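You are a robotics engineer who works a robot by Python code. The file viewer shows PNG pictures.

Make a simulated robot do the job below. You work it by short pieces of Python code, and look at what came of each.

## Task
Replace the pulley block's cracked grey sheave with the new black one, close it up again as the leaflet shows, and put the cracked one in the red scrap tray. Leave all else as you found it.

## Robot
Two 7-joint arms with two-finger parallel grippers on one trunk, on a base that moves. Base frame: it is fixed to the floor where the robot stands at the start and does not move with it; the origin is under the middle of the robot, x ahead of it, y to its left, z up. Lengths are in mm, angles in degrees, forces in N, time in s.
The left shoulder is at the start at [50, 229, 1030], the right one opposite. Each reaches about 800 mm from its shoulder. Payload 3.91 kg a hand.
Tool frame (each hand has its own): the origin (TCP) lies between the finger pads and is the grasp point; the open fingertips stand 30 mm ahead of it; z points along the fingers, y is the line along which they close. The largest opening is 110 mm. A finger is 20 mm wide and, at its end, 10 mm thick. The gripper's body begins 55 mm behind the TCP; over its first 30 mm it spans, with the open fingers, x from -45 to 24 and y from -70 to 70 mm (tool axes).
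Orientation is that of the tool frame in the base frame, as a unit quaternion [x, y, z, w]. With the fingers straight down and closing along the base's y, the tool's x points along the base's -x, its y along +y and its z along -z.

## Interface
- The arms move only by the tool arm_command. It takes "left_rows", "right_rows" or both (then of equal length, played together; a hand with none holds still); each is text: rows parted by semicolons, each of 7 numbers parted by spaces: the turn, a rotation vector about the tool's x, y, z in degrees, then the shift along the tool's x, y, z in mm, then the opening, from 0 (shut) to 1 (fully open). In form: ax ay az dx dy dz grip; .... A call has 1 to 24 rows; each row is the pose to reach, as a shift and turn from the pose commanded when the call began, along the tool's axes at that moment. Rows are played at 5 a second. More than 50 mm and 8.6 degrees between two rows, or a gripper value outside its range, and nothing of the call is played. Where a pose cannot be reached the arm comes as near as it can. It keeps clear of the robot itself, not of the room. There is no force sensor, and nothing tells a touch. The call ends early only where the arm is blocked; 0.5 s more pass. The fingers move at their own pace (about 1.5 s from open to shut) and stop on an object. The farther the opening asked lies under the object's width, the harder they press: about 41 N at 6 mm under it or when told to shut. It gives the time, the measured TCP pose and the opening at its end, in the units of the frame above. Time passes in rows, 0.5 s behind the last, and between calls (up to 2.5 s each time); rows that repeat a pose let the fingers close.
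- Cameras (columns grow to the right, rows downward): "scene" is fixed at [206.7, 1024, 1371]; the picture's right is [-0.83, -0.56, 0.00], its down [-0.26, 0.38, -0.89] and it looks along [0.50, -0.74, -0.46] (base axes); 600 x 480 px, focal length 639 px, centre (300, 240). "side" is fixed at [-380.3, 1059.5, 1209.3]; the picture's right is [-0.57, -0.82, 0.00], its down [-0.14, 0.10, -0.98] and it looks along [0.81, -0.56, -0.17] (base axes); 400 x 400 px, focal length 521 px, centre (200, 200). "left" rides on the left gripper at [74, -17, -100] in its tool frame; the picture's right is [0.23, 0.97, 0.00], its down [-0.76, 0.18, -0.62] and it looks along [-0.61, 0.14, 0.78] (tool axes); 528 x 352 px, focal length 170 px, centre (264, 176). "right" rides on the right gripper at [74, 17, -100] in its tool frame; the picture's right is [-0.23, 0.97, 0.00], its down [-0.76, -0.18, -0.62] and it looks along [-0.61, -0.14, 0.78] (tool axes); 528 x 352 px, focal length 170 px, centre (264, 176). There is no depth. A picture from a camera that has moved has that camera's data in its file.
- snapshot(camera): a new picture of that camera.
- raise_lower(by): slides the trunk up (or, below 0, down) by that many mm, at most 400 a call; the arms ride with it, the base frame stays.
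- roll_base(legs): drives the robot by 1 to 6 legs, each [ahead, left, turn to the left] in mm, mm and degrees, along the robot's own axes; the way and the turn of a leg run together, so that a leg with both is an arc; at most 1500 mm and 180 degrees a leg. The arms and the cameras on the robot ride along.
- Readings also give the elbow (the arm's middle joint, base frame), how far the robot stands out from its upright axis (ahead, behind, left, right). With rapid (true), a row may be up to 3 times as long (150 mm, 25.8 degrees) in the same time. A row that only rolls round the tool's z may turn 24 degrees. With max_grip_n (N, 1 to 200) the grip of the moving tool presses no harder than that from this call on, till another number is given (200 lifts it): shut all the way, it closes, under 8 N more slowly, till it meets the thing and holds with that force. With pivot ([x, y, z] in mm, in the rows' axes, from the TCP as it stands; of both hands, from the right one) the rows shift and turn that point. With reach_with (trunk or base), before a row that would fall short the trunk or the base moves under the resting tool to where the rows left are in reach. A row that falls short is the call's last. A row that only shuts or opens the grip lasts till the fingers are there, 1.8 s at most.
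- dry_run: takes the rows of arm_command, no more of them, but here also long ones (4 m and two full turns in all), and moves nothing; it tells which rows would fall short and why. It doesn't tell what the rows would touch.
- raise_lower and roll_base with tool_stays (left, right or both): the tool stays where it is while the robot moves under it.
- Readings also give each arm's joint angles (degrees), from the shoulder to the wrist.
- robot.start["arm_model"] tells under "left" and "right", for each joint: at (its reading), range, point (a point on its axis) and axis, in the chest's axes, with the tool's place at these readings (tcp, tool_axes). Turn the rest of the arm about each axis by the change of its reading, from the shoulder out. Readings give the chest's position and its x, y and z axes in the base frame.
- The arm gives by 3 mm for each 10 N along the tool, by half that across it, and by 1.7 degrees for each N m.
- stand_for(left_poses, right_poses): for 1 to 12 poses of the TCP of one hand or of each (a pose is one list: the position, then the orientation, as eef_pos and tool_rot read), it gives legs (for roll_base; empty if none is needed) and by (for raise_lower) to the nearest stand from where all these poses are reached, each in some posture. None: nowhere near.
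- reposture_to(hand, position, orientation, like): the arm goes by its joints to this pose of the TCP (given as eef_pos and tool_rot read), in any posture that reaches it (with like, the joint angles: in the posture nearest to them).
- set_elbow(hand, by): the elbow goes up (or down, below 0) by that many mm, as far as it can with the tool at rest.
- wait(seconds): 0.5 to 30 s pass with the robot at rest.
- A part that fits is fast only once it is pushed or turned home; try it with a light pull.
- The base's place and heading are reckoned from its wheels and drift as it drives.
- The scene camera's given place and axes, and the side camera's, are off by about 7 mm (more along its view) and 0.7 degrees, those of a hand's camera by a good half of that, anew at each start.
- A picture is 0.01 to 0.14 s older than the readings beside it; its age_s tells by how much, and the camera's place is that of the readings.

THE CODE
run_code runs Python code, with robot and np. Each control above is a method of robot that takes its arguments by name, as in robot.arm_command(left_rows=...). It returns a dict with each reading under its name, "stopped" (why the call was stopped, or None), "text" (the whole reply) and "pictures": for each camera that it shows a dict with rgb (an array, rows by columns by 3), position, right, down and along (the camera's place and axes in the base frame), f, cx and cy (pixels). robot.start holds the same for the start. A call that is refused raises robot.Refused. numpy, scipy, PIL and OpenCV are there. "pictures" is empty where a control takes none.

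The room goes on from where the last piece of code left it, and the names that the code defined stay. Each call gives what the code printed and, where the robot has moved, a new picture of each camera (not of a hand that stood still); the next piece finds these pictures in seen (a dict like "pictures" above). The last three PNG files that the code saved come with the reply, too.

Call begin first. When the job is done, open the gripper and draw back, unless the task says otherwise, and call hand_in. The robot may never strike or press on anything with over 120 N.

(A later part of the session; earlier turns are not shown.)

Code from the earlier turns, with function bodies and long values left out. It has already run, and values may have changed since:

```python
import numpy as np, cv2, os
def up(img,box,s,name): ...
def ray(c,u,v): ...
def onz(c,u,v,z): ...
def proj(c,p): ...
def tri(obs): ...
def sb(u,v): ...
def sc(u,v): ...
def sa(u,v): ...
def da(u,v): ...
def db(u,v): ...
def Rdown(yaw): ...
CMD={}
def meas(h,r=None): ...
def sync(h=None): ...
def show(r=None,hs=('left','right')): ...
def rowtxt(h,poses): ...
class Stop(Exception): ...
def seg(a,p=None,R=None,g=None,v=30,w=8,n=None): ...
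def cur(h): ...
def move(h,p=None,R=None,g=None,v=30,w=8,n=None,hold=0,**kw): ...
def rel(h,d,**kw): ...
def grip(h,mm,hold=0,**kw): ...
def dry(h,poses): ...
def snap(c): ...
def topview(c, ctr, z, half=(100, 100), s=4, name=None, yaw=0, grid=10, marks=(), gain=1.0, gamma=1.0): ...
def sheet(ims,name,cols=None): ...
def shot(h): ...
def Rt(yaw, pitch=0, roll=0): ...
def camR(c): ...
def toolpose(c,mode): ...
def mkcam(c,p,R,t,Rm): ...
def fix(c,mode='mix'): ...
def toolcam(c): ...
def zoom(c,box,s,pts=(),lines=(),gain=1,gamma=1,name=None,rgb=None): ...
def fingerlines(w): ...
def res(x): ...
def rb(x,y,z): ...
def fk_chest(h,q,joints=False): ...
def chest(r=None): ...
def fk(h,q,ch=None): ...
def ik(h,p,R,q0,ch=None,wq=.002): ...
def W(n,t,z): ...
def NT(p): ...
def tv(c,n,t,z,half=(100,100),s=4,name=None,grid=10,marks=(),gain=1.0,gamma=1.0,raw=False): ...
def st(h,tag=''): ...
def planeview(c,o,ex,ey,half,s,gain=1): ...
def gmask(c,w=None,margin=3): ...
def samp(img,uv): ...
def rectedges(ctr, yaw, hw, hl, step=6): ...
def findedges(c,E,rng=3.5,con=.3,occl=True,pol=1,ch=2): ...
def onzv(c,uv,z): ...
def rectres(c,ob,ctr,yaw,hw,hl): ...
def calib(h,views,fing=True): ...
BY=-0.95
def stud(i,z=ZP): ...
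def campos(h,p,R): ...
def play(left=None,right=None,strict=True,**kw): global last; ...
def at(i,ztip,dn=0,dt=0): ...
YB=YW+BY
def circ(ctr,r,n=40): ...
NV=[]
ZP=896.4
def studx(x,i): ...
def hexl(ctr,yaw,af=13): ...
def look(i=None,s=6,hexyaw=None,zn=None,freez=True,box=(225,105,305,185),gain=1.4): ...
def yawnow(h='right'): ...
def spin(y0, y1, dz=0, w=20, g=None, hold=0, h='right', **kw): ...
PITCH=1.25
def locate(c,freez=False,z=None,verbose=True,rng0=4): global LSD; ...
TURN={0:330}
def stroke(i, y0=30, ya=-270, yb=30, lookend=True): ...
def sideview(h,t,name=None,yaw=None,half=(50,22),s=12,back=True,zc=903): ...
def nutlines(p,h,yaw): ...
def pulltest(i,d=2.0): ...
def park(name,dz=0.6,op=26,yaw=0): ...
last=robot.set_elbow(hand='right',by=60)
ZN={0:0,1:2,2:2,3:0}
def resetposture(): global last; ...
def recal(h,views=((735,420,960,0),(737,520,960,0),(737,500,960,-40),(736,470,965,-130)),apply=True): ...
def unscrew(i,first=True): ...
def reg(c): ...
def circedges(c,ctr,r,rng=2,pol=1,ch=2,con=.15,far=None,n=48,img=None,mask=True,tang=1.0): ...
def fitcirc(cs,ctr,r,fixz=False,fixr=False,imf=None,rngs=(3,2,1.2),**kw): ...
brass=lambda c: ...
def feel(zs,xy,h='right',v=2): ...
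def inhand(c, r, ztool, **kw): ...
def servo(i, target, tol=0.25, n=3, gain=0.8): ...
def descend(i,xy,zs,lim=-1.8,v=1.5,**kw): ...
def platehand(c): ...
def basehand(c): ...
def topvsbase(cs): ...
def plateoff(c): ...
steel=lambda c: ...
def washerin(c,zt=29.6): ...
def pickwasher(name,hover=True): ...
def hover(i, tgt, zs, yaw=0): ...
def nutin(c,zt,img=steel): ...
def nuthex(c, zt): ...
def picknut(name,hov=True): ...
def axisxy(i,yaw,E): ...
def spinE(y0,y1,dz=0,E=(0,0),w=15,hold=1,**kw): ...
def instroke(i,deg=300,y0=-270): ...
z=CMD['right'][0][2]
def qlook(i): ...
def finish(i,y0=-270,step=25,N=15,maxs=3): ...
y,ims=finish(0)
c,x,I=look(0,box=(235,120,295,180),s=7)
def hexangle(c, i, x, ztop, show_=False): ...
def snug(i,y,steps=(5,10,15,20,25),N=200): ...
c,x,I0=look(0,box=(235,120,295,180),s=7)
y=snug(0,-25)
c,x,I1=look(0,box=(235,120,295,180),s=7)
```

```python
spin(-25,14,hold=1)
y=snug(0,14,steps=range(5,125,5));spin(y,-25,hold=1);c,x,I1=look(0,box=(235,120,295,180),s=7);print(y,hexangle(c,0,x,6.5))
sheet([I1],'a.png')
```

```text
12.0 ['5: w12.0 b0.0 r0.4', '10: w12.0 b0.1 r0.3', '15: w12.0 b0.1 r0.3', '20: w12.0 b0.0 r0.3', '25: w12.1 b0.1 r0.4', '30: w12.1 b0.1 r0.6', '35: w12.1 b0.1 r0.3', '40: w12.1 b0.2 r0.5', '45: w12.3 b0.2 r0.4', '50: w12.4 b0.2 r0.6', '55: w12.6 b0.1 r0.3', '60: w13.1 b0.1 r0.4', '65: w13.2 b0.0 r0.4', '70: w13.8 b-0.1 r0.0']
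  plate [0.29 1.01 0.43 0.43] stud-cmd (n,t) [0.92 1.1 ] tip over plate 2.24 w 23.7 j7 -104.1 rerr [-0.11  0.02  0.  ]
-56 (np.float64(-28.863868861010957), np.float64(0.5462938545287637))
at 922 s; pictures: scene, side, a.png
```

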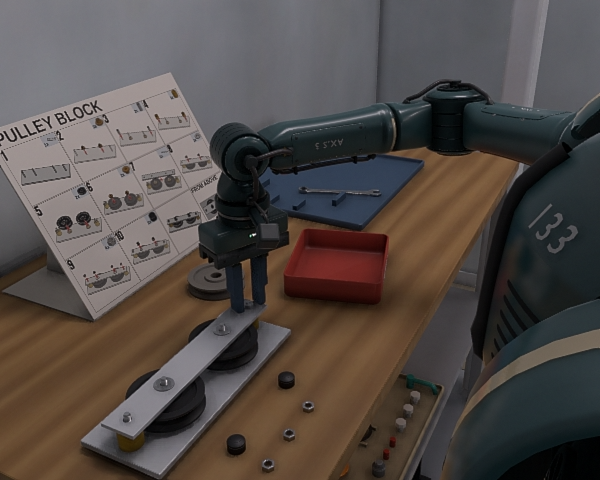

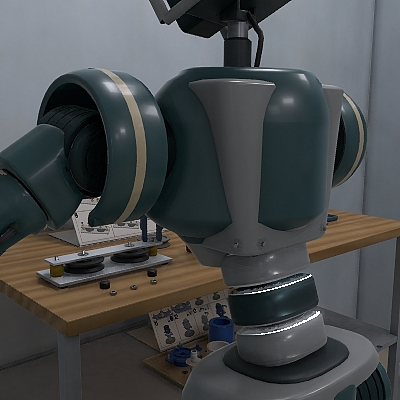

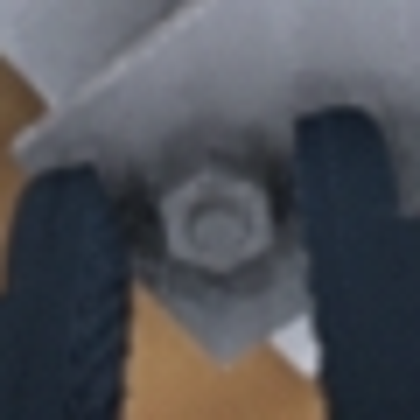

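```python
rel('right',[0,0,15],v=5);rel('right',[0,0,25],R=Rt(YB));resetposture();recal('right')
def startnut(i):
    c,hh=picknut('nut%d'%i);E=np.array([hh[0]+0.2,hh[1]]);zb=ZP+30+ZN[i]
    xy,I=hover(i,stud(i)[:2]-axisxy(i,30,E),zb+np.array([21,17,14,12]),yaw=30)
    ims,ok=descend(i,xy,zb+np.array([11,9.8,8.8,7.8,7.0,6.3]),lim=-1.1,v=0.8,box=(235,120,295,180),s=7,gain=1.8)
    z=CMD['right'][0][2]-zb;ims=ims[-1:]
    if ok or z>9: print('unexpected height',z);return False,ims
    spinE(30,-270,-300/360*PITCH,E,w=10,hold=2);c,x,I=look(i,box=(235,120,295,180),s=7,gain=1.8);ims.append(I);TURN[i]=300
    rel('right',[0,0,np.clip(ZP-x[2],0,1.5)],v=1,hold=1)
    held,I=pulltest(i);return held,ims
held,ims=startnut(1);print(held);sheet(ims,'a.png')
```

```text
None [155.5, 584.0, 1137.4]
left p [610.3 974.8 950.1] err [ 0.5 -1.   0.3] rerr [0.04 0.   0.16] w 109.9 q [10.6, 57.4, -15.4, 124.3, -157.2, 58.0, -135.9]
right p [679.  448.5 968.7] err [-0.28  0.18 -0.36] rerr [ 0.01 -0.23  0.06] w 23.7 q [97.2, 43.1, -96.7, 93.4, -85.0, 87.9, -128.7]
plate d(n,t,z,yaw) [0.57 0.05 0.05 0.06] sd [0.05 0.05 0.06 0.03] 46 93
plate d(n,t,z,yaw) [ 0.69 -0.01 -0.29  0.03] sd [0.06 0.08 0.08 0.03] 44 93
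plate d(n,t,z,yaw) [ 1.18 -0.13 -0.36 -0.09] sd [0.05 0.08 0.1  0.03] 21 74
plate d(n,t,z,yaw) [ 0.66  1.04  0.05 -0.04] sd [0.06 0.07 0.09 0.04] 24 71
mean [ 0.77  0.24 -0.14 -0.01]
on bench [-0.37 -0.48  3.91 48.  ] 0.07780694693464975
before grip [ 0.04  0.13  3.9  48.  ] -0.311462342637808
 cmd [595.17 449.52 880.9 ] meas [596.23 451.41 881.2 ] fkc [ 359.57 -108.58 -251.57] rerr [-0.35  0.09 -0.13] w 12.1 j7 -94.2 ch 1132.3
in hand [ 0.22  0.06  3.83 48.  ]
  plate [-0.44 -0.26 -0.21  0.04] stud-cmd (n,t) [-0.79 -0.41] tip over plate 23.21 w 12.1 j7 -151.9 rerr [-0.14  0.07 -0.47]
  plate [-0.73 -0.28  0.34  0.  ] stud-cmd (n,t) [-1.12 -0.43] tip over plate 18.66 w 12.1 j7 -151.9 rerr [-0.14  0.07 -0.47]
  plate [-0.51 -0.66  0.36  0.14] stud-cmd (n,t) [-0.76 -0.81] tip over plate 15.64 w 12.1 j7 -151.8 rerr [-0.14  0.07 -0.47]
  plate [-0.52 -0.34  0.42 -0.04] stud-cmd (n,t) [-0.95 -0.49] tip over plate 13.58 w 12.1 j7 -151.8 rerr [-0.14  0.07 -0.47]
mean offset [-0.51 -0.39]
z 939.4  plate [-0.01 -0.31  0.42  0.04] stud-cmd (n,t) [ 0.15 -0.08] tip over plate 12.58 w 12.1 j7 -151.7 rerr [-0.14  0.07 -0.47]
z 938.2  plate [-0.2  -0.26  0.31  0.03] stud-cmd (n,t) [-0.04 -0.03] tip over plate 11.49 w 12.1 j7 -151.7 rerr [-0.14  0.07 -0.47]
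z 937.2  plate [-0.16  0.02  0.71 -0.1 ] stud-cmd (n,t) [-0.15  0.26] tip over plate 10.09 w 12.1 j7 -151.7 rerr [-0.14  0.07 -0.47]
z 936.2  plate [-0.18  0.03 -0.27 -0.11] stud-cmd (n,t) [-0.17  0.28] tip over plate 10.07 w 12.1 j7 -151.7 rerr [-0.14  0.07 -0.47]
z 935.4  plate [-0.16  0.03 -1.07 -0.11] stud-cmd (n,t) [-0.15  0.27] tip over plate 10.07 w 12.1 j7 -151.7 rerr [-0.14  0.07 -0.47]
z 934.7  plate [-0.15  0.04 -1.77 -0.1 ] stud-cmd (n,t) [-0.14  0.28] tip over plate 10.07 w 12.1 j7 -151.7 rerr [-0.14  0.07 -0.47]
held up at 936.4665854070548
  plate [-0.46  0.02 -2.37  0.11] stud-cmd (n,t) [ 0.09 -0.  ] tip over plate 9.62 w 12.1 j7 147.5 rerr [ 0.01 -0.16 -0.16]
  plate [-0.45  0.02 -0.88  0.1 ] stud-cmd (n,t) [ 0.1  -0.01] tip over plate 9.64 w 12.1 j7 147.5 rerr [ 0.01 -0.16 -0.16]
  plate [-0.11 -0.    1.12 -0.02] stud-cmd (n,t) [ 0.31 -0.03] tip over plate 9.64 w 12.1 j7 147.4 rerr [ 0.01 -0.16 -0.08]
PULL: plate dz 2.00 -> held
True
at 965 s; pictures: scene, right, side, a.png
```

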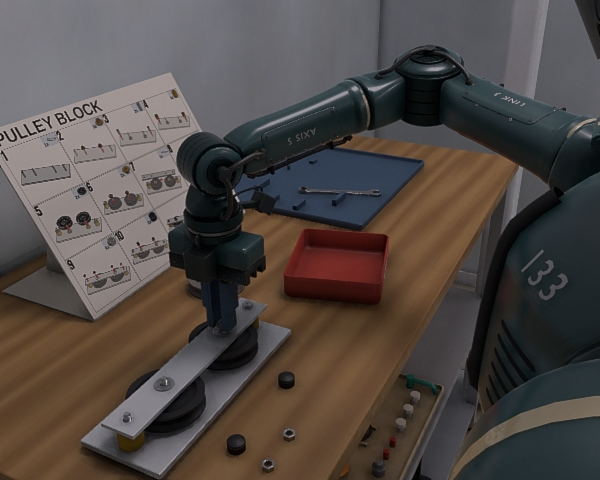

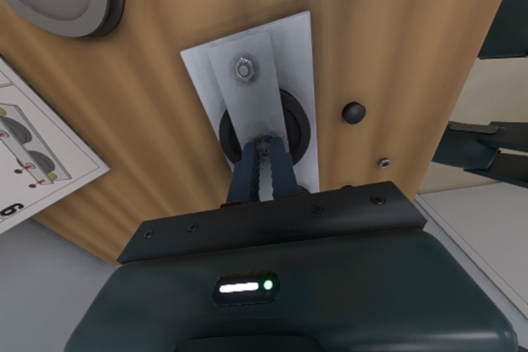

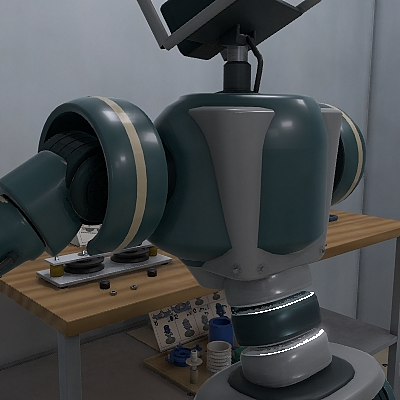

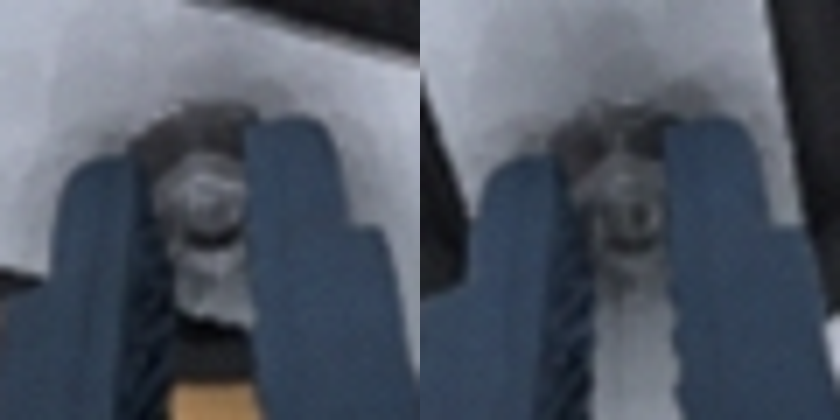

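```python
def rundown(i,aim=None):
    c,x,_=look(i);aim=(studx(x,i)[:2]+stud(i)[:2])/2 if aim is None else aim
    grip('right',24,hold=1);move('right',W(*aim,ZP+30+ZN[i]+2.1+(1860-TURN[i])/360*PITCH),hold=1)
    ims=[]
    while TURN[i]<1500:
        I,x=instroke(i);ims.append(I)
        if abs(x[3]-BY)>2 or last['right_grip_width']>12.8: print('stop early');return ims,None
    I,x=instroke(i,deg=240);ims.append(I)
    if last['right_grip_width']>12.8: print('stop early');return ims,None
    grip('right',24,hold=1);spin(-210,30,w=23.5,hold=1);c,x,I=look(i,box=(235,120,295,180),s=7);ims.append(I);print(hexangle(c,i,x,6.5+ZN[i]))
    grip('right',0,hold=2);w0=last['right_grip_width'];y=30;log=[]
    while y>-265:
        spin(y,y-10,-10/360*PITCH if TURN[i]<1860 else 0,w=4,hold=1);y-=10;TURN[i]+=10;c,x=qlook(i);w=last['right_grip_width']
        re=(meas('right')[1]*CMD['right'][1].inv()).as_rotvec(degrees=True)[2];log.append('%d: w%.1f b%.1f r%.1f'%(TURN[i],w,x[3]-BY,re))
        if w>w0+0.9 or x[3]-BY<-2.5: break
    print(w0,log);grip('right',24,hold=2);spin(y,0,w=23.5,hold=1);c,x,I=look(i,box=(235,120,295,180),s=7);ims.append(I);print(hexangle(c,i,x,6.5+ZN[i]))
    return ims,y
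ims,y=rundown(1);sheet(ims,'a.png',4)
```

```text
plate [-0.12 -0.   -0.85 -0.03] stud-cmd (n,t) [ 0.29 -0.03] tip over plate 9.61 w 12.1 j7 147.4 rerr [ 0.1  -0.24 -0.08]
  plate [-1.09  0.43 -0.16  0.47] stud-cmd (n,t) [-0.52  0.42] tip over plate 9.67 w 23.9 j7 -152.3 rerr [0.36 0.   0.15]
turn 600 w 12.0 12.0
  plate [-0.06 -0.05 -0.43  0.03] stud-cmd (n,t) [ 0.05 -0.05] tip over plate 8.91 w 12.0 j7 147.4 rerr [ 0.16  0.01 -0.24]
  plate [-1.36  0.07  0.1   1.07] stud-cmd (n,t) [-0.17  0.07] tip over plate 8.38 w 24.0 j7 -151.9 rerr [-0.11 -0.4   0.04]
turn 900 w 11.9 11.9
  plate [ 0.15 -0.44 -0.44 -0.16] stud-cmd (n,t) [ 0.06 -0.44] tip over plate 7.87 w 11.9 j7 147.9 rerr [ 0.16  0.01 -0.08]
  plate [-0.35 -0.67 -1.    0.28] stud-cmd (n,t) [ 0.01 -0.67] tip over plate 8.43 w 24.2 j7 -151.9 rerr [ 0.04 -0.11 -0.07]
turn 1200 w 11.8 11.8
  plate [ 0.77 -0.19 -0.44 -0.58] stud-cmd (n,t) [ 0.24 -0.17] tip over plate 6.83 w 11.8 j7 148.1 rerr [ 0.09 -0.08 -0.4 ]
  plate [-0.12 -0.42 -0.14  0.11] stud-cmd (n,t) [ 0.07 -0.42] tip over plate 6.53 w 24.0 j7 -151.9 rerr [ 0.    0.   -0.07]
turn 1500 w 11.8 11.8
  plate [-0.07  0.15 -0.45  0.02] stud-cmd (n,t) [0.03 0.15] tip over plate 5.80 w 11.8 j7 147.8 rerr [0.08 0.09 0.01]
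  plate [-0.29 -0.23 -0.79 -0.1 ] stud-cmd (n,t) [-0.32 -0.23] tip over plate 6.14 w 24.2 j7 -151.9 rerr [ 0.07  0.15 -0.33]
turn 1740 w 12.1 12.1
  plate [ 0.35 -0.15  0.09 -0.17] stud-cmd (n,t) [ 0.26 -0.15] tip over plate 4.42 w 12.1 j7 87.7 rerr [0.07 0.34 0.11]
  plate [-0.22 -0.27 -0.38 -0.01] stud-cmd (n,t) [-0.15 -0.27] tip over plate 4.90 w 24.0 j7 -152.1 rerr [-0.07 -0.15  0.15]
(np.float64(-29.66245173677676), np.float64(0.5619674772492035))
12.1 ['1750: w12.1 b-0.5 r0.1', '1760: w12.1 b-0.0 r0.1', '1770: w12.1 b-0.2 r0.2', '1780: w12.1 b-0.2 r0.3', '1790: w12.1 b-0.4 r-0.1', '1800: w12.1 b-0.8 r0.4', '1810: w12.1 b-1.0 r0.3', '1820: w12.2 b-0.4 r0.4', '1830: w12.2 b-0.3 r0.4', '1840: w12.3 b-0.4 r0.8', '1850: w12.3 b-0.5 r0.5', '1860: w12.4 b-0.5 r0.7', '1870: w12.5 b-0.8 r0.3', '1880: w13.5 b-0.8 r0.0']
  plate [-0.42  0.4  -0.79  0.15] stud-cmd (n,t) [-0.18  0.4 ] tip over plate 4.89 w 24.3 j7 -122.2 rerr [ 0.12 -0.11  0.29]
(np.float64(26.943284795433136), np.float64(0.41338954885798046))
at 1030 s; pictures: scene, right, side, a.png
```

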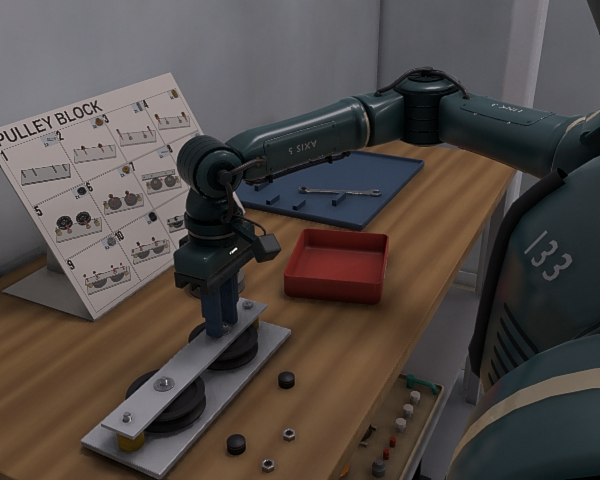

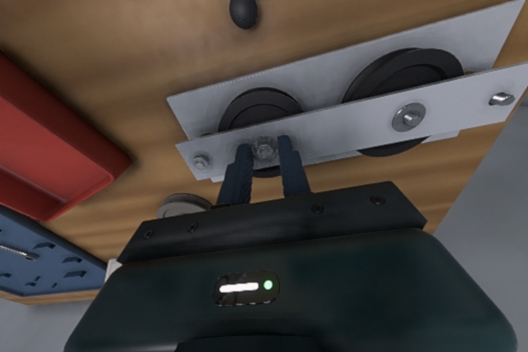

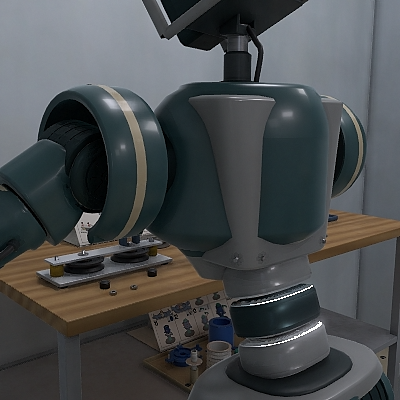

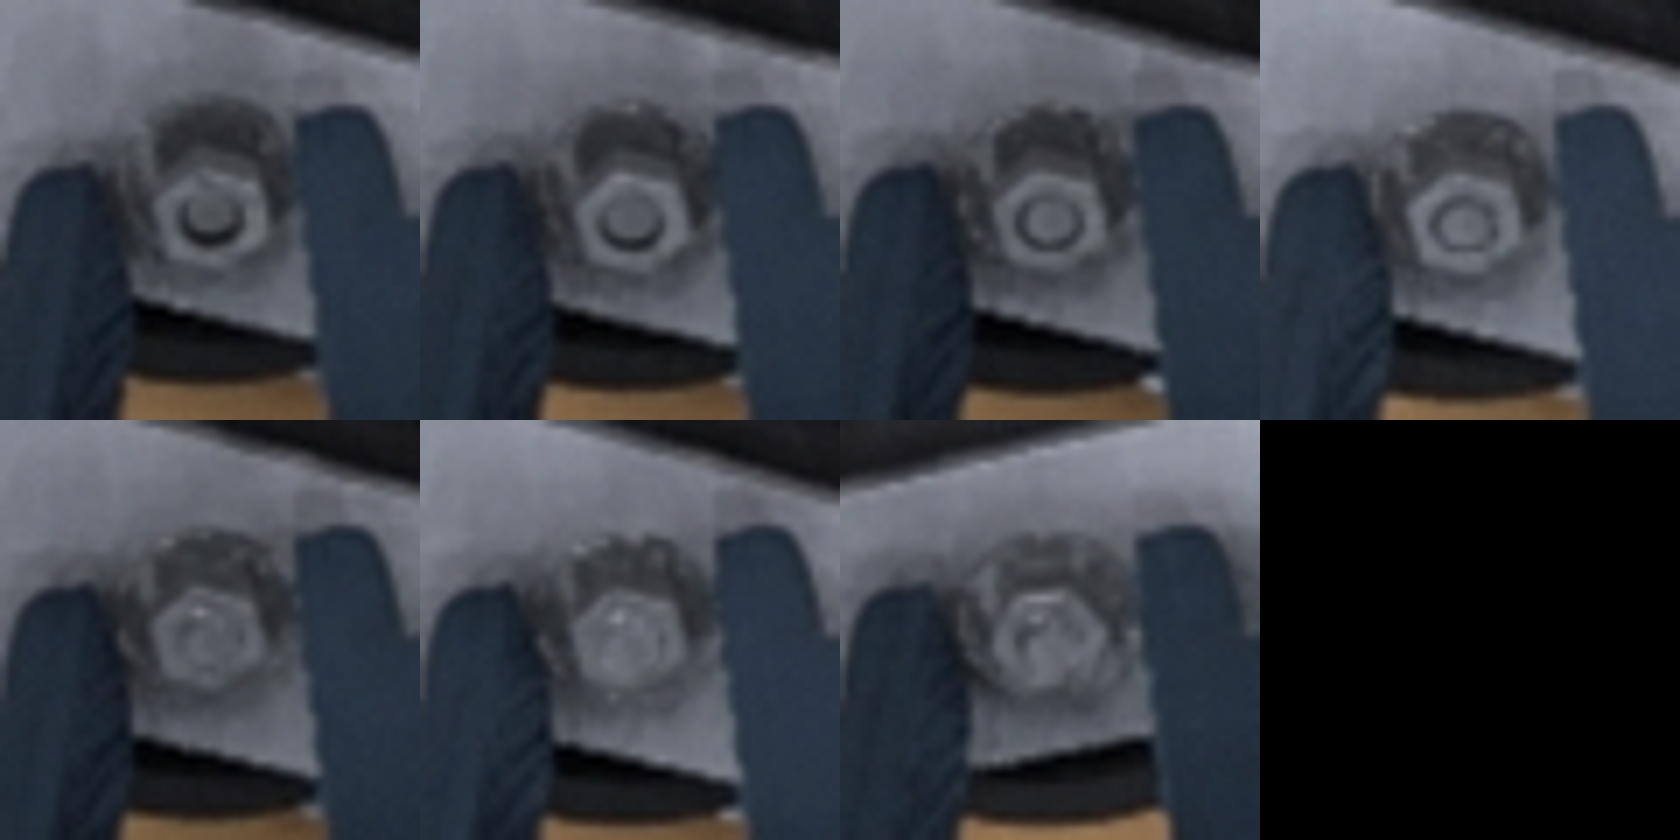

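```python
rel('right',[0,0,15],v=5);rel('right',[0,0,25],R=Rt(YB))
held,ims=startnut(2);print(held)
if held:
    im2,y=rundown(2);ims+=im2
sheet(ims,'a.png',4);print(last['chest position'],last['right_joint angles'])
```

```text
on bench [ 0.3   0.46  3.91 48.  ] -1.0029558554909785
before grip [ 0.11 -0.07  3.89 48.  ] 0.17353592537424997
 cmd [594.5  500.46 880.9 ] meas [596.54 499.64 881.1 ] fkc [ 359.2   -57.46 -262.08] rerr [0.   0.   0.03] w 11.8 j7 -88.5 ch 1143.0
in hand [ 0.3   0.18  3.84 48.  ]
  plate [ 0.02  0.21 -0.7   0.07] stud-cmd (n,t) [-0.58  0.12] tip over plate 23.70 w 11.8 j7 -144.1 rerr [ 0.    0.   -0.07]
  plate [-0.59 -0.32 -0.17  0.04] stud-cmd (n,t) [-1.16 -0.4 ] tip over plate 19.17 w 11.8 j7 -144.2 rerr [ 0.    0.   -0.07]
  plate [-0.64 -0.02 -0.64  0.03] stud-cmd (n,t) [-1.19 -0.11] tip over plate 16.64 w 11.8 j7 -144.2 rerr [ 0.    0.   -0.07]
  plate [-0.38  0.07 -0.3   0.11] stud-cmd (n,t) [-1.02 -0.02] tip over plate 14.30 w 11.8 j7 -144.2 rerr [ 0.    0.   -0.07]
mean offset [-0.46 -0.02]
z 939.4  plate [-1.1  -0.13 -0.24  0.02] stud-cmd (n,t) [-1.18 -0.2 ] tip over plate 13.24 w 11.8 j7 -144.2 rerr [ 0.    0.   -0.07]
z 938.2  plate [-0.76  0.06 -0.84  0.07] stud-cmd (n,t) [-0.89 -0.01] tip over plate 12.64 w 11.8 j7 -144.2 rerr [ 0.    0.   -0.07]
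z 937.2  plate [-0.64  0.06 -0.6   0.03] stud-cmd (n,t) [-0.73 -0.01] tip over plate 11.40 w 11.8 j7 -144.2 rerr [-0.04  0.11 -0.07]
z 936.2  plate [-0.03 -0.12 -0.63  0.13] stud-cmd (n,t) [-0.23 -0.19] tip over plate 10.43 w 11.8 j7 -144.2 rerr [-0.04  0.11 -0.07]
z 935.4  plate [ 0.   -0.11 -1.42  0.14] stud-cmd (n,t) [-0.2  -0.18] tip over plate 10.42 w 11.8 j7 -144.1 rerr [ 0.    0.   -0.07]
held up at 936.8170515933147
  plate [-0.2   0.   -1.99 -0.01] stud-cmd (n,t) [ 0.08 -0.48] tip over plate 9.95 w 11.8 j7 155.6 rerr [-0.15 -0.17 -0.32]
  plate [-0.29  0.01 -0.45 -0.06] stud-cmd (n,t) [ 0.05 -0.48] tip over plate 9.91 w 11.8 j7 155.6 rerr [-0.24 -0.1  -0.16]
  plate [-0.22  0.    1.48 -0.01] stud-cmd (n,t) [ 0.07 -0.48] tip over plate 9.98 w 11.8 j7 155.7 rerr [-0.15 -0.17 -0.4 ]
PULL: plate dz 1.93 -> held
True
  plate [-0.33  0.01 -0.54  0.01] stud-cmd (n,t) [-0.06 -0.48] tip over plate 10.00 w 11.8 j7 155.6 rerr [-0.16 -0.01 -0.24]
  plate [-0.64  0.33 -0.73  0.04] stud-cmd (n,t) [-0.51  0.32] tip over plate 10.25 w 24.0 j7 -144.2 rerr [-0.04 -0.25  0.15]
turn 600 w 11.9 11.9
  plate [-0.16  0.   -1.15 -0.14] stud-cmd (n,t) [ 0.15 -0.  ] tip over plate 9.63 w 11.9 j7 155.6 rerr [ 0.    0.   -0.16]
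  plate [ 0.4   0.24 -0.45  0.79] stud-cmd (n,t) [-0.26  0.24] tip over plate 8.93 w 24.1 j7 -144.2 rerr [-0.11 -0.04  0.15]
turn 900 w 12.2 12.2
  plate [-0.24  0.   -1.03 -0.01] stud-cmd (n,t) [-0.07  0.  ] tip over plate 8.47 w 12.2 j7 155.6 rerr [-0.01  0.16 -0.24]
  plate [-0.11  0.02 -1.33  0.51] stud-cmd (n,t) [-0.47  0.02] tip over plate 8.76 w 23.9 j7 -144.4 rerr [0.36 0.   0.04]
turn 1200 w 12.0 12.0
  plate [-0.7   0.02 -1.49 -0.55] stud-cmd (n,t) [0.04 0.  ] tip over plate 7.88 w 12.0 j7 155.5 rerr [ 0.16  0.01 -0.24]
  plate [ 0.45  0.24 -0.75  0.04] stud-cmd (n,t) [0.58 0.24] tip over plate 7.14 w 24.1 j7 -144.0 rerr [ 0.15 -0.07 -0.22]
turn 1500 w 12.3 12.3
  plate [-0.75  0.02 -1.71 -0.66] stud-cmd (n,t) [0.1 0. ] tip over plate 7.06 w 12.3 j7 155.4 rerr [ 0.15  0.17 -0.24]
  plate [-0.51  0.36 -0.73  0.  ] stud-cmd (n,t) [-0.35  0.36] tip over plate 6.08 w 24.2 j7 -144.3 rerr [ 0.04 -0.11  0.25]
turn 1740 w 11.9 11.9
  plate [-0.12  0.06 -0.89 -0.04] stud-cmd (n,t) [0.1  0.05] tip over plate 5.40 w 11.9 j7 95.6 rerr [-0.09  0.14 -0.23]
  plate [-0.15  0.19 -0.51  0.35] stud-cmd (n,t) [-0.35  0.19] tip over plate 5.02 w 23.7 j7 -144.4 rerr [0.   0.   0.15]
(np.float64(28.848920850646067), np.float64(0.45755639878595455))
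11.6 ['1750: w11.6 b-0.7 r0.1', '1760: w11.6 b-0.2 r-0.1', '1770: w11.6 b-0.3 r0.2', '1780: w11.6 b-0.8 r0.3', '1790: w11.6 b-0.2 r0.2', '1800: w11.7 b-0.1 r-0.0', '1810: w11.7 b-0.3 r0.4', '1820: w11.7 b-0.9 r0.4', '1830: w11.7 b-0.7 r0.6', '1840: w12.1 b-0.6 r0.1', '1850: w12.1 b-0.5 r0.4', '1860: w12.2 b-0.6 r0.2', '1870: w12.9 b-0.3 r0.5']
  plate [-0.13 -0.19 -1.89  0.26] stud-cmd (n,t) [-0.23 -0.19] tip over plate 5.99 w 24.0 j7 -114.4 rerr [0.23 0.01 0.29]
(np.float64(29.17503643596183), np.float64(0.27183201599152484))
[156.0, 582.4, 1143.2] [90.4, 14.7, -94.2, 79.2, -88.8, 85.8, -114.4]
at 1126 s; pictures: scene, right, side, a.png
```

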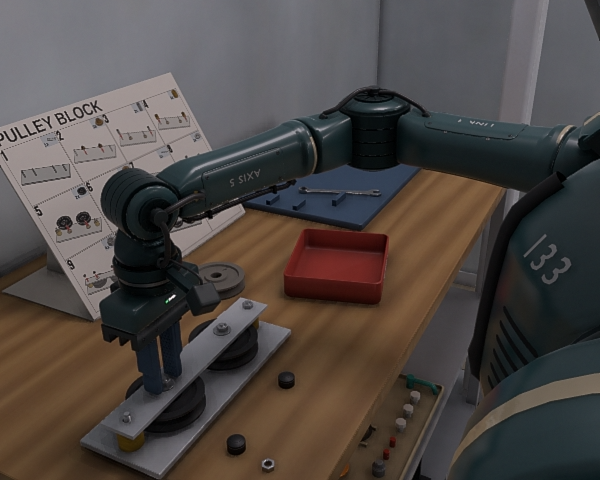

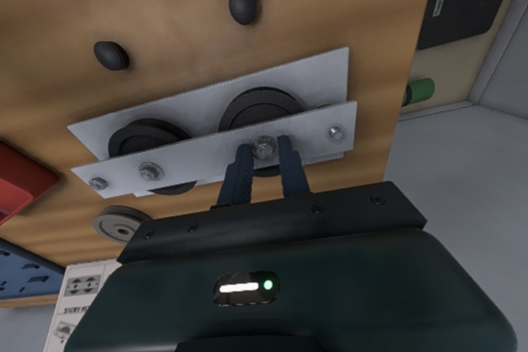

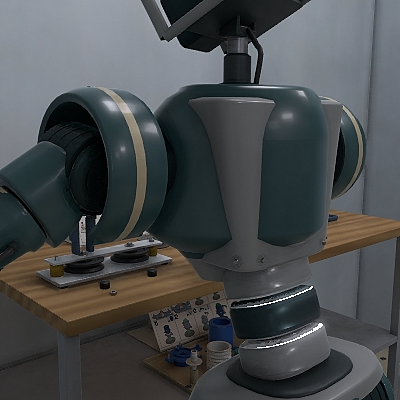

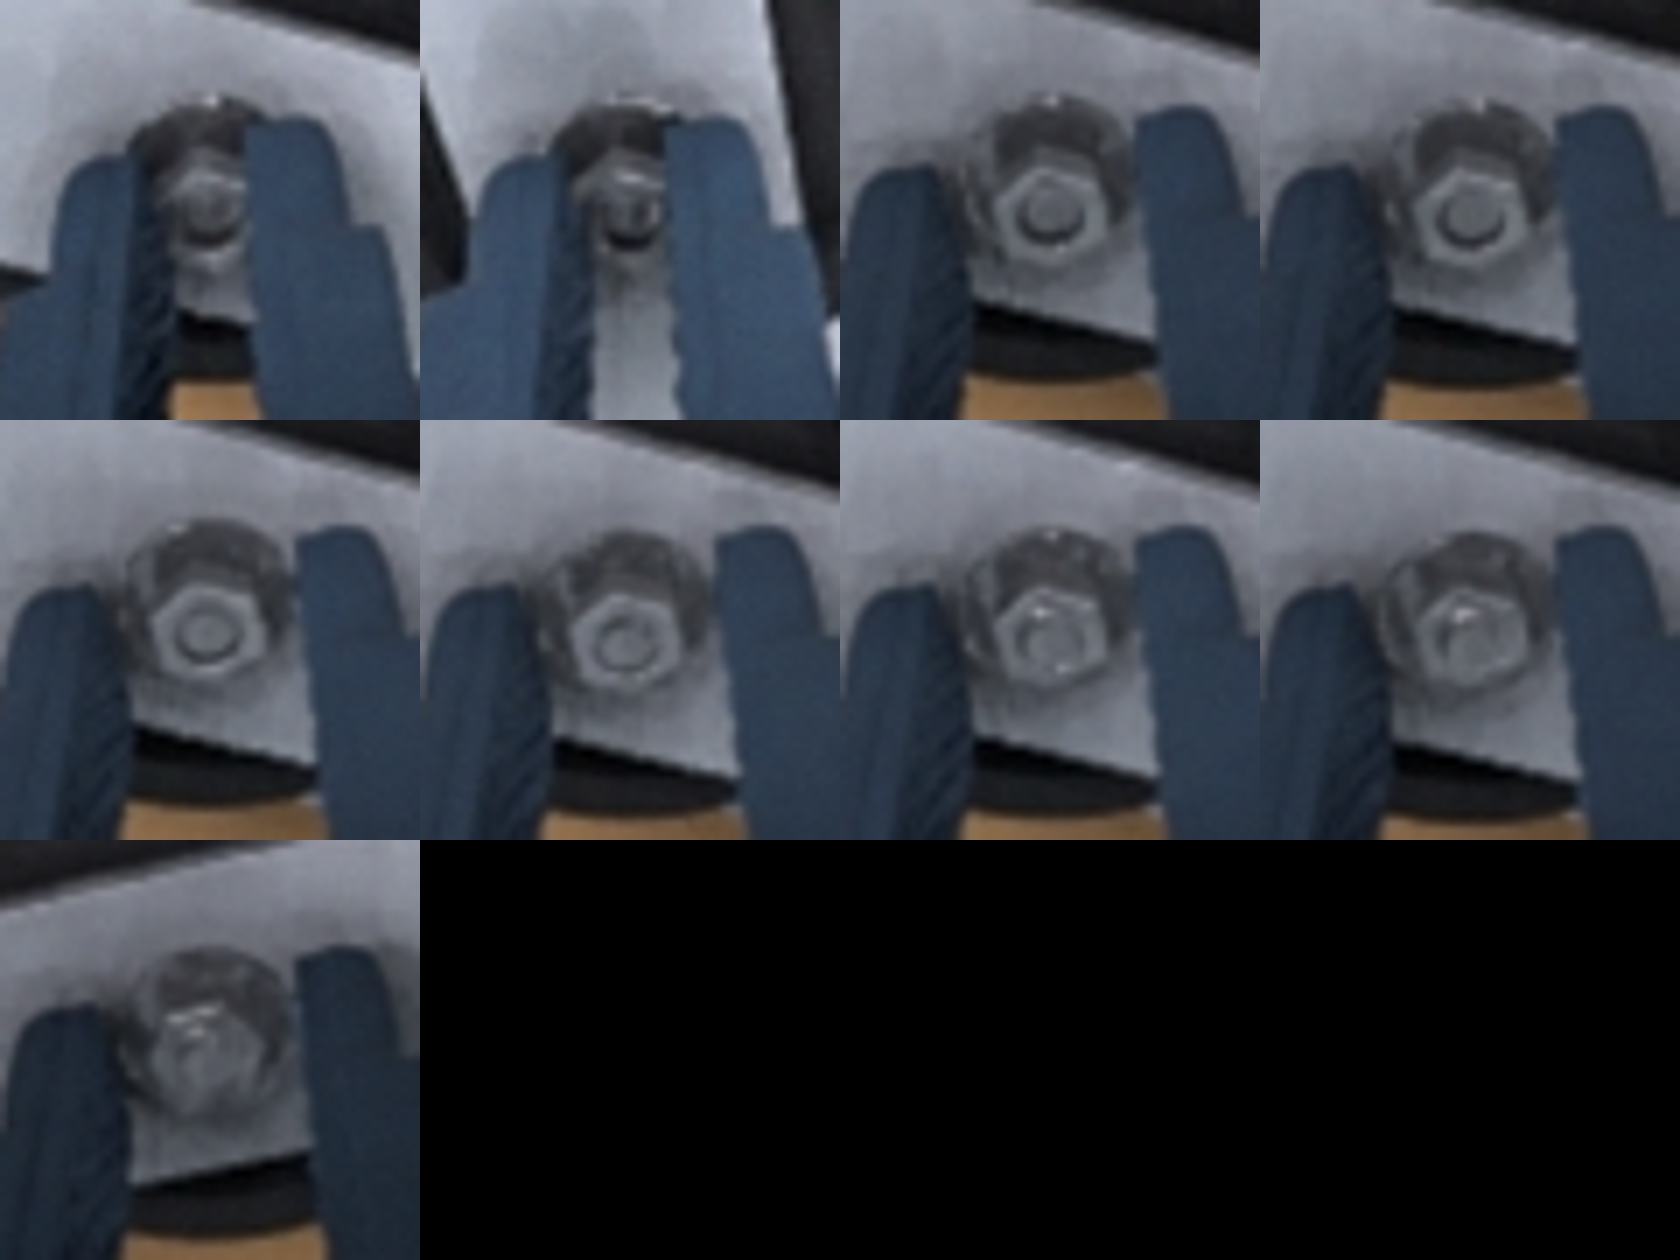

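```python
rel('right',[0,0,15],v=5);rel('right',[0,0,25],R=Rt(YB));recal('right')
held,ims=startnut(3);print(held)
if held:
    im2,y=rundown(3);ims+=im2
sheet(ims,'a.png',4);print(last['chest position'],last['right_joint angles'])
```

```text
plate d(n,t,z,yaw) [-0.01 -0.58 -1.21 -0.  ] sd [0.05 0.05 0.06 0.03] 48 94
plate d(n,t,z,yaw) [-0.55 -0.56 -1.03 -0.05] sd [0.06 0.06 0.07 0.04] 45 92
plate d(n,t,z,yaw) [ 0.22 -0.1  -1.35 -0.11] sd [0.05 0.07 0.09 0.03] 21 74
plate d(n,t,z,yaw) [ 0.04 -0.52 -1.36 -0.07] sd [0.06 0.07 0.09 0.05] 26 72
mean [-0.07 -0.44 -1.24 -0.06]
on bench [ 0.12 -0.05  3.9  48.  ] -0.6254246809539123
before grip [ 0.08  0.36  3.9  48.  ] 0.6544427741529825
 cmd [594.68 549.95 880.9 ] meas [595.52 549.87 880.4 ] fkc [ 359.71   -8.31 -257.34] rerr [ 0.01 -0.11 -0.24] w 11.9 j7 -85.5 ch 1137.6
in hand [ 0.15  0.1   3.8  48.  ]
  plate [-0.72  0.74  1.21 -0.3 ] stud-cmd (n,t) [-0.43  0.64] tip over plate 19.79 w 11.9 j7 -142.9 rerr [ 0.25 -0.04 -0.43]
  plate [-0.64  0.45  1.28 -0.18] stud-cmd (n,t) [-0.62  0.37] tip over plate 15.72 w 11.9 j7 -142.9 rerr [ 0.25 -0.04 -0.43]
  plate [-0.59  0.7   1.12 -0.24] stud-cmd (n,t) [-0.43  0.61] tip over plate 12.88 w 11.9 j7 -142.9 rerr [ 0.25 -0.04 -0.43]
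  plate [-0.79  0.46  1.43 -0.28] stud-cmd (n,t) [-0.54  0.37] tip over plate 10.57 w 11.9 j7 -142.9 rerr [ 0.25 -0.04 -0.43]
mean offset [-0.15  0.58]
z 937.4  plate [-0.38  0.13  1.42 -0.25] stud-cmd (n,t) [-0.05 -0.54] tip over plate 9.58 w 11.9 j7 -142.8 rerr [ 0.25 -0.04 -0.43]
z 936.2  plate [-0.33  0.11  1.27 -0.23] stud-cmd (n,t) [-0.04 -0.56] tip over plate 8.53 w 11.9 j7 -142.8 rerr [ 0.25 -0.04 -0.43]
z 935.2  plate [-0.65  0.24  1.98 -0.28] stud-cmd (n,t) [-0.26 -0.43] tip over plate 6.82 w 11.9 j7 -142.9 rerr [ 0.15 -0.07 -0.43]
z 934.2  plate [-0.63  0.26  0.95 -0.29] stud-cmd (n,t) [-0.22 -0.41] tip over plate 6.85 w 11.9 j7 -142.9 rerr [ 0.25 -0.04 -0.43]
z 933.4  plate [-0.62  0.28  0.16 -0.29] stud-cmd (n,t) [-0.2  -0.38] tip over plate 6.84 w 11.9 j7 -142.9 rerr [ 0.25 -0.04 -0.43]
z 932.7  plate [-0.61  0.29 -0.52 -0.29] stud-cmd (n,t) [-0.2  -0.38] tip over plate 6.82 w 11.9 j7 -142.9 rerr [ 0.29 -0.14 -0.43]
unexpected height 6.2999999999999545
False
[155.3, 583.5, 1137.6] [90.2, 3.6, -93.0, 69.1, -88.8, 87.0, -142.9]
at 1157 s; pictures: scene, right, side, a.png
```

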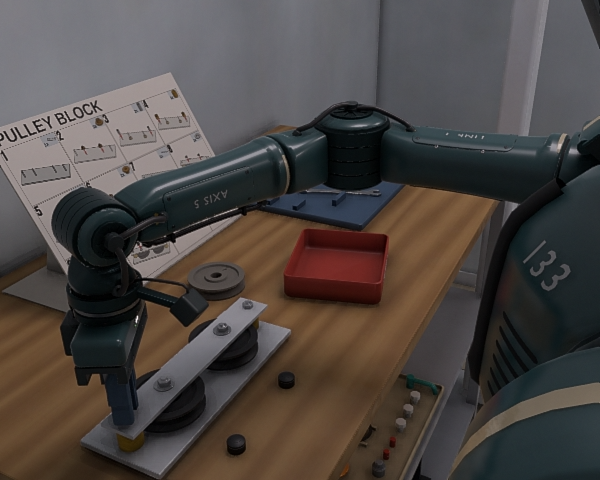

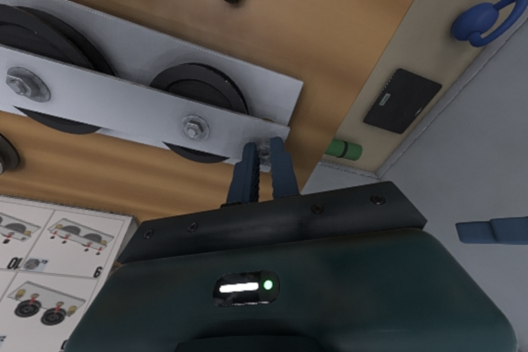

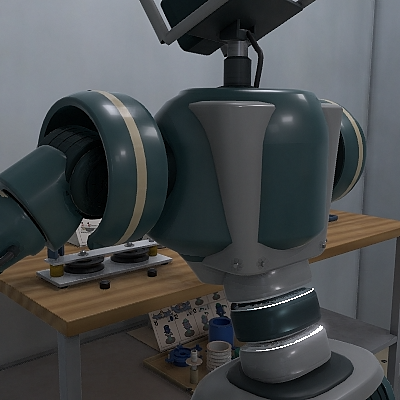

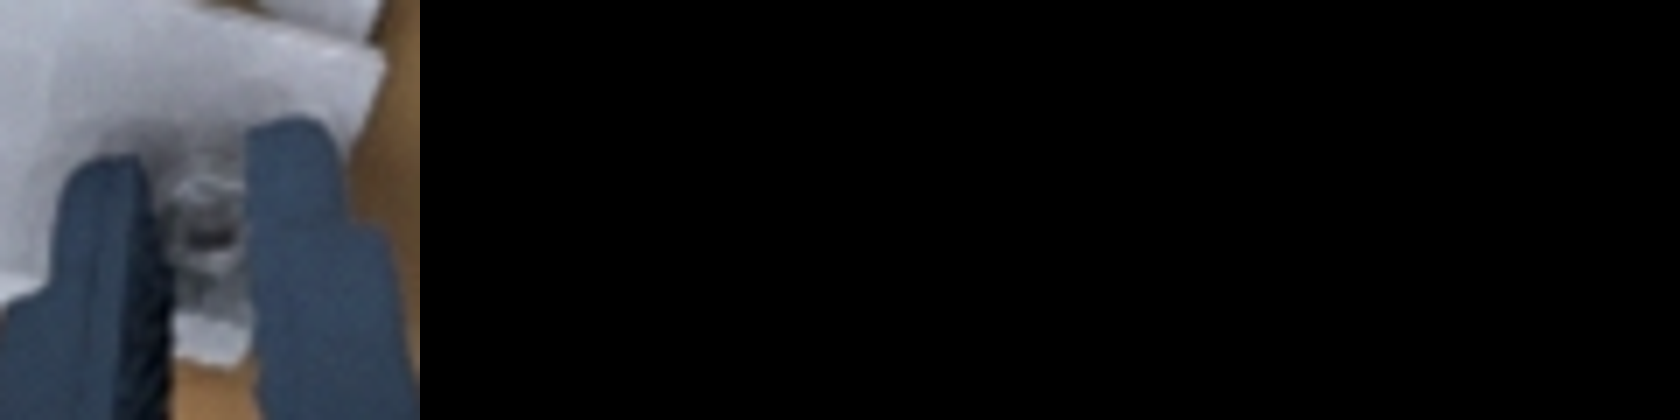

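```python
rel('right',[0,0,0.9],hold=1);E=np.array([0.35,0.1])
spinE(30,-270,-300/360*PITCH,E,w=10,hold=2);c,x,I=look(3,box=(235,120,295,180),s=7,gain=1.8);ims=[I];TURN[3]=300
rel('right',[0,0,1.2],v=1,hold=1)
held,I=pulltest(3);print(held)
if held:
    im2,y=rundown(3,aim=stud(3)[:2]+[-0.2,0.1]);ims+=im2
sheet(ims,'a.png',4);print(last['chest position'],last['right_joint angles'])
```

```text
plate [ 0.37  0.97 -1.35  0.23] stud-cmd (n,t) [-0.08  0.05] tip over plate 7.50 w 11.9 j7 156.7 rerr [-0.25  0.07 -0.4 ]
  plate [ 0.57  1.05 -0.18  0.31] stud-cmd (n,t) [-0.06  0.14] tip over plate 7.54 w 11.9 j7 156.4 rerr [-0.17  0.15 -0.08]
  plate [0.41 1.05 1.78 0.24] stud-cmd (n,t) [-0.07  0.13] tip over plate 7.57 w 11.9 j7 156.4 rerr [-0.17  0.15  0.01]
PULL: plate dz 1.96 -> held
True
  plate [ 0.43  1.04 -0.19  0.26] stud-cmd (n,t) [-0.09  0.13] tip over plate 7.55 w 11.9 j7 156.4 rerr [-0.17  0.15  0.01]
  plate [1.35 0.19 0.89 0.61] stud-cmd (n,t) [0.24 0.1 ] tip over plate 6.63 w 24.1 j7 -143.0 rerr [ 0.15 -0.07  0.15]
turn 600 w 12.2 12.2
  plate [-1.26  0.86 -0.76 -0.51] stud-cmd (n,t) [0.04 0.74] tip over plate 7.24 w 12.2 j7 156.8 rerr [-0.08 -0.09 -0.24]
  plate [1.91 0.12 0.75 0.97] stud-cmd (n,t) [0.02 0.04] tip over plate 5.73 w 24.2 j7 -143.1 rerr [ 0.15 -0.07 -0.07]
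turn 900 w 12.1 12.1
  plate [-0.1   0.33 -0.63  0.03] stud-cmd (n,t) [0.04 0.23] tip over plate 6.06 w 12.1 j7 156.5 rerr [-0.09  0.08 -0.16]
  plate [-0.29  0.34  1.52 -0.01] stud-cmd (n,t) [-0.08  0.23] tip over plate 3.92 w 24.2 j7 -143.3 rerr [0.   0.   0.15]
turn 1200 w 11.9 11.9
  plate [ 0.22  0.7  -0.35  0.19] stud-cmd (n,t) [0.   0.61] tip over plate 4.75 w 11.9 j7 156.6 rerr [-0.09  0.08 -0.16]
  plate [-0.93  0.28  0.76  0.07] stud-cmd (n,t) [-0.89  0.18] tip over plate 3.63 w 24.0 j7 -143.3 rerr [ 0.18 -0.18 -0.07]
turn 1500 w 12.2 12.2
  plate [-0.48 -0.05 -0.73 -0.1 ] stud-cmd (n,t) [-0.07 -0.15] tip over plate 4.08 w 12.2 j7 156.6 rerr [ 0.16  0.01 -0.24]
  plate [-0.29 -0.06  0.97  0.1 ] stud-cmd (n,t) [-0.31 -0.16] tip over plate 2.38 w 23.9 j7 -143.1 rerr [-0.14 -0.29  0.04]
turn 1740 w 11.9 11.9
  plate [-0.73  0.68 -1.18 -0.19] stud-cmd (n,t) [-0.12  0.57] tip over plate 3.69 w 11.9 j7 96.8 rerr [ 0.14  0.09 -0.23]
  plate [-0.29 -0.23  1.22  0.08] stud-cmd (n,t) [-0.27 -0.33] tip over plate 1.30 w 23.9 j7 -143.3 rerr [ 0.25 -0.04  0.04]
(np.float64(-28.60171155777119), np.float64(0.4046784406156967))
11.9 ['1750: w11.9 b-0.8 r0.0', '1760: w11.9 b-0.6 r0.1', '1770: w11.9 b-0.4 r-0.3', '1780: w11.9 b-0.6 r0.2', '1790: w11.9 b-0.6 r-0.0', '1800: w11.9 b-0.3 r-0.0', '1810: w11.9 b-0.7 r-0.0', '1820: w11.9 b-0.4 r0.2', '1830: w12.0 b-0.2 r-0.3', '1840: w12.0 b-0.6 r0.5', '1850: w12.0 b-0.5 r0.4', '1860: w12.3 b-0.7 r0.7', '1870: w12.3 b-0.6 r0.4', '1880: w12.9 b-0.4 r0.6']
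  plate [ 0.82  0.22 -0.21  0.51] stud-cmd (n,t) [-0.08  0.13] tip over plate 2.31 w 23.6 j7 -113.1 rerr [ 0.11  0.01 -0.05]
(np.float64(22.746077868517183), np.float64(0.46077279300961305))
[155.8, 583.5, 1138.8] [89.3, 3.5, -92.9, 69.0, -89.6, 86.9, -113.1]
at 1232 s; pictures: scene, right, side, a.png
```

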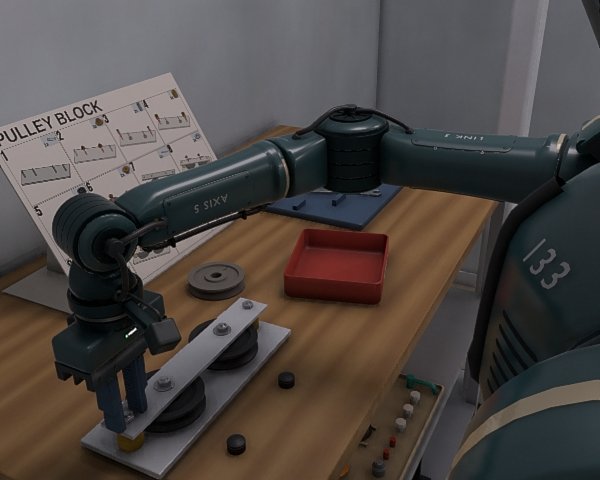

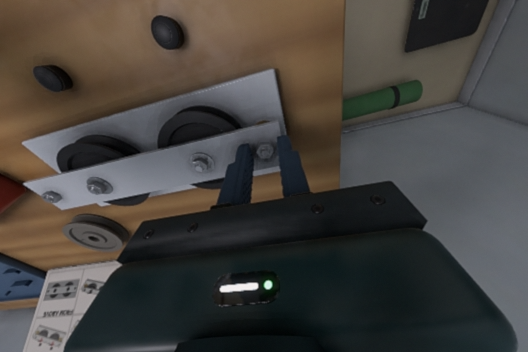

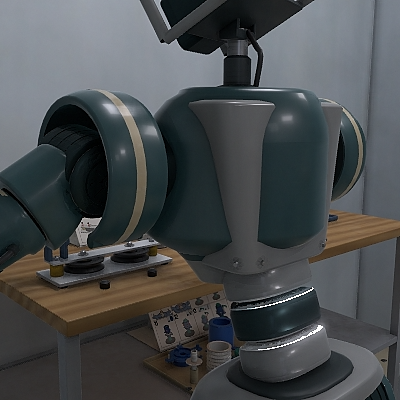

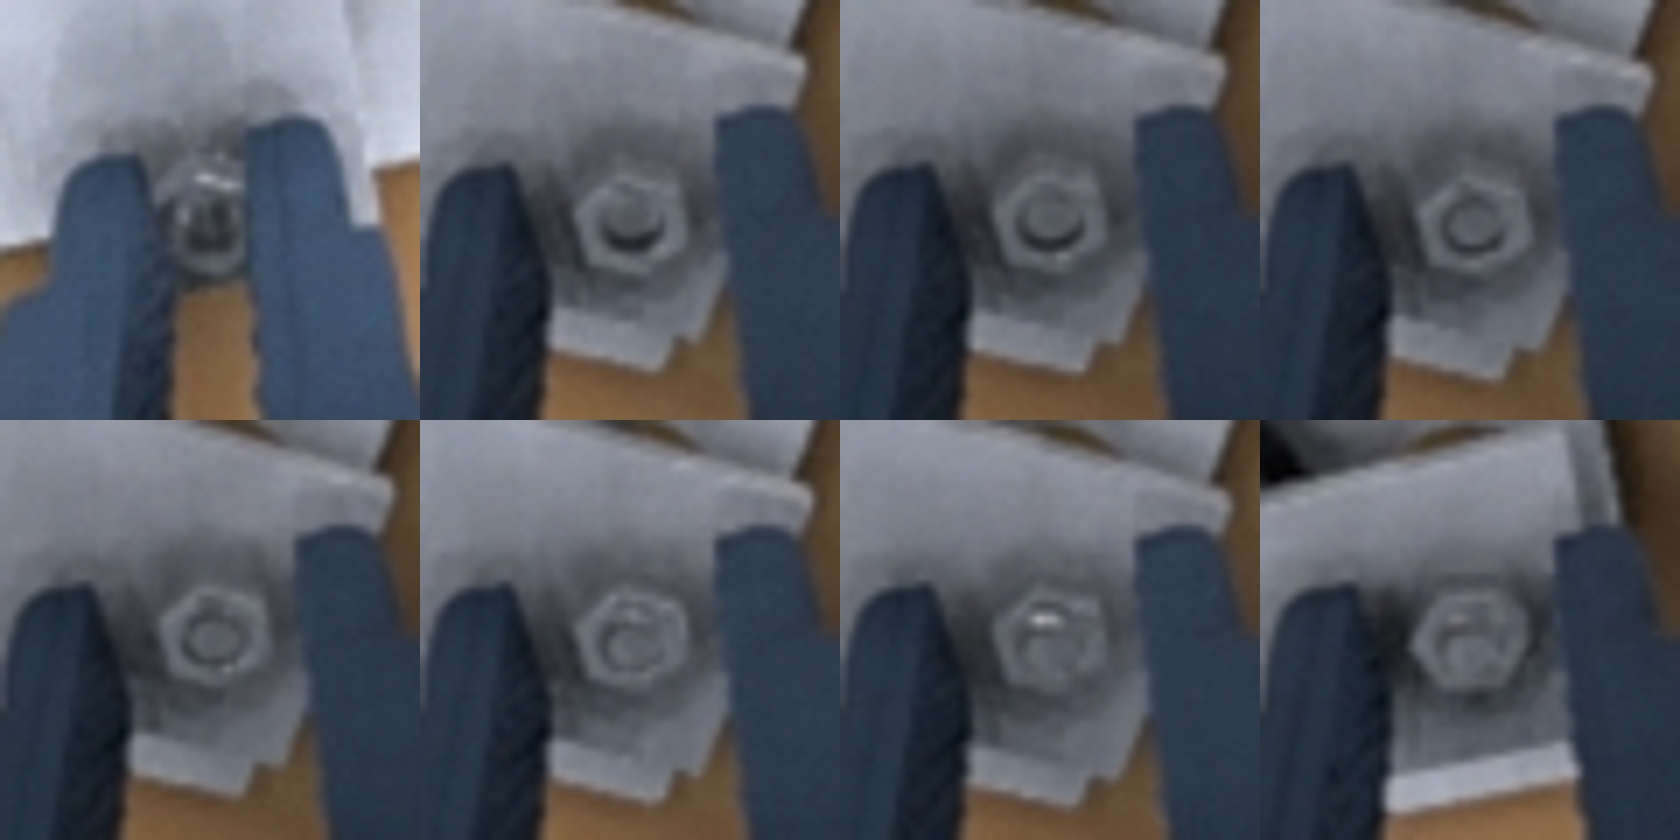

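```python
HA={}
for i in (2,1,0):
    rel('right',[0,0,15],v=5);move('right',at(i,ZP+22),Rt(YB),g=24/110);move('right',at(i,ZP+ZN[i]+2.3),v=6,hold=2);c,x,I=look(i);a,q=hexangle(c,i,x,6.5+ZN[i])
    y0=a%60 if a%60<35 else a%60-60
    spin(0,y0,hold=1);y=snug(i,y0,steps=range(4,60,4));spin(y,0,hold=1);c,x,I=look(i);HA[i]=hexangle(c,i,x,6.5+ZN[i])[0];print('nut',i,'before %.1f after %.1f'%(a,HA[i]))
rel('right',[0,0,15],v=5);rel('right',[0,0,60]);move('right',W(690,170,1020),Rt(8))
```

```text
plate [-0.1   0.43 -0.67 -0.13] stud-cmd (n,t) [0.03 0.43] tip over plate 4.97 w 23.6 j7 -114.0 rerr [ 0.    0.   -0.17]
12.1 ['4: w12.1 b-0.1 r0.2', '8: w12.2 b-0.2 r0.3', '12: w12.4 b-0.2 r0.4', '16: w12.4 b-0.2 r0.3', '20: w12.9 b-0.1 r0.3', '24: w13.1 b-0.0 r0.2', '28: w13.3 b-0.2 r0.3', '32: w13.4 b-0.0 r0.3', '36: w13.7 b-0.0 r0.0']
  plate [ 0.14 -0.02 -0.76  0.25] stud-cmd (n,t) [-0.12 -0.01] tip over plate 5.06 w 24.4 j7 -114.0 rerr [-0.01  0.11 -0.4 ]
nut 2 before -26.8 after 18.9
  plate [-0.05  0.38 -0.76 -0.04] stud-cmd (n,t) [-0.09  0.38] tip over plate 5.06 w 24.4 j7 -121.7 rerr [-0.01  0.23 -0.4 ]
11.7 ['4: w12.1 b-0.0 r0.3', '8: w12.1 b-0.1 r0.2', '12: w12.1 b-0.1 r0.3', '16: w12.6 b-0.1 r0.4', '20: w12.8 b-0.1 r0.3', '24: w13.0 b-0.2 r0.3', '28: w13.1 b-0.3 r0.1']
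  plate [-0.23  0.09 -1.22  0.09] stud-cmd (n,t) [-0.14  0.09] tip over plate 5.52 w 24.1 j7 -121.9 rerr [-0.01  0.23 -0.17]
nut 1 before 25.7 after 14.7
  plate [-0.17  0.54 -0.85 -0.04] stud-cmd (n,t) [-0.26  0.54] tip over plate 3.15 w 24.1 j7 -128.6 rerr [-0.01  0.23 -0.17]
12.2 ['4: w11.9 b-0.0 r-0.1', '8: w12.0 b-0.1 r0.4', '12: w12.2 b0.0 r0.4', '16: w12.2 b-0.1 r0.2', '20: w12.2 b-0.1 r0.5', '24: w12.6 b0.0 r0.6', '28: w12.7 b0.1 r0.3', '32: w13.0 b-0.1 r0.1', '36: w13.4 b-0.0 r0.4', '40: w13.3 b-0.3 r0.3', '44: w13.4 b-0.0 r0.0', '48: w13.4 b0.0 r-0.1', '52: w13.4 b0.0 r0.1', '56: w13.3 b0.0 r0.2']
  plate [-1.73  0.87 -0.38  0.68] stud-cmd (n,t) [-0.27  0.85] tip over plate 2.68 w 23.7 j7 -128.6 rerr [ 0.11  0.01 -0.28]
nut 0 before -27.3 after 14.1
at 1284 s; pictures: scene, right, side
```

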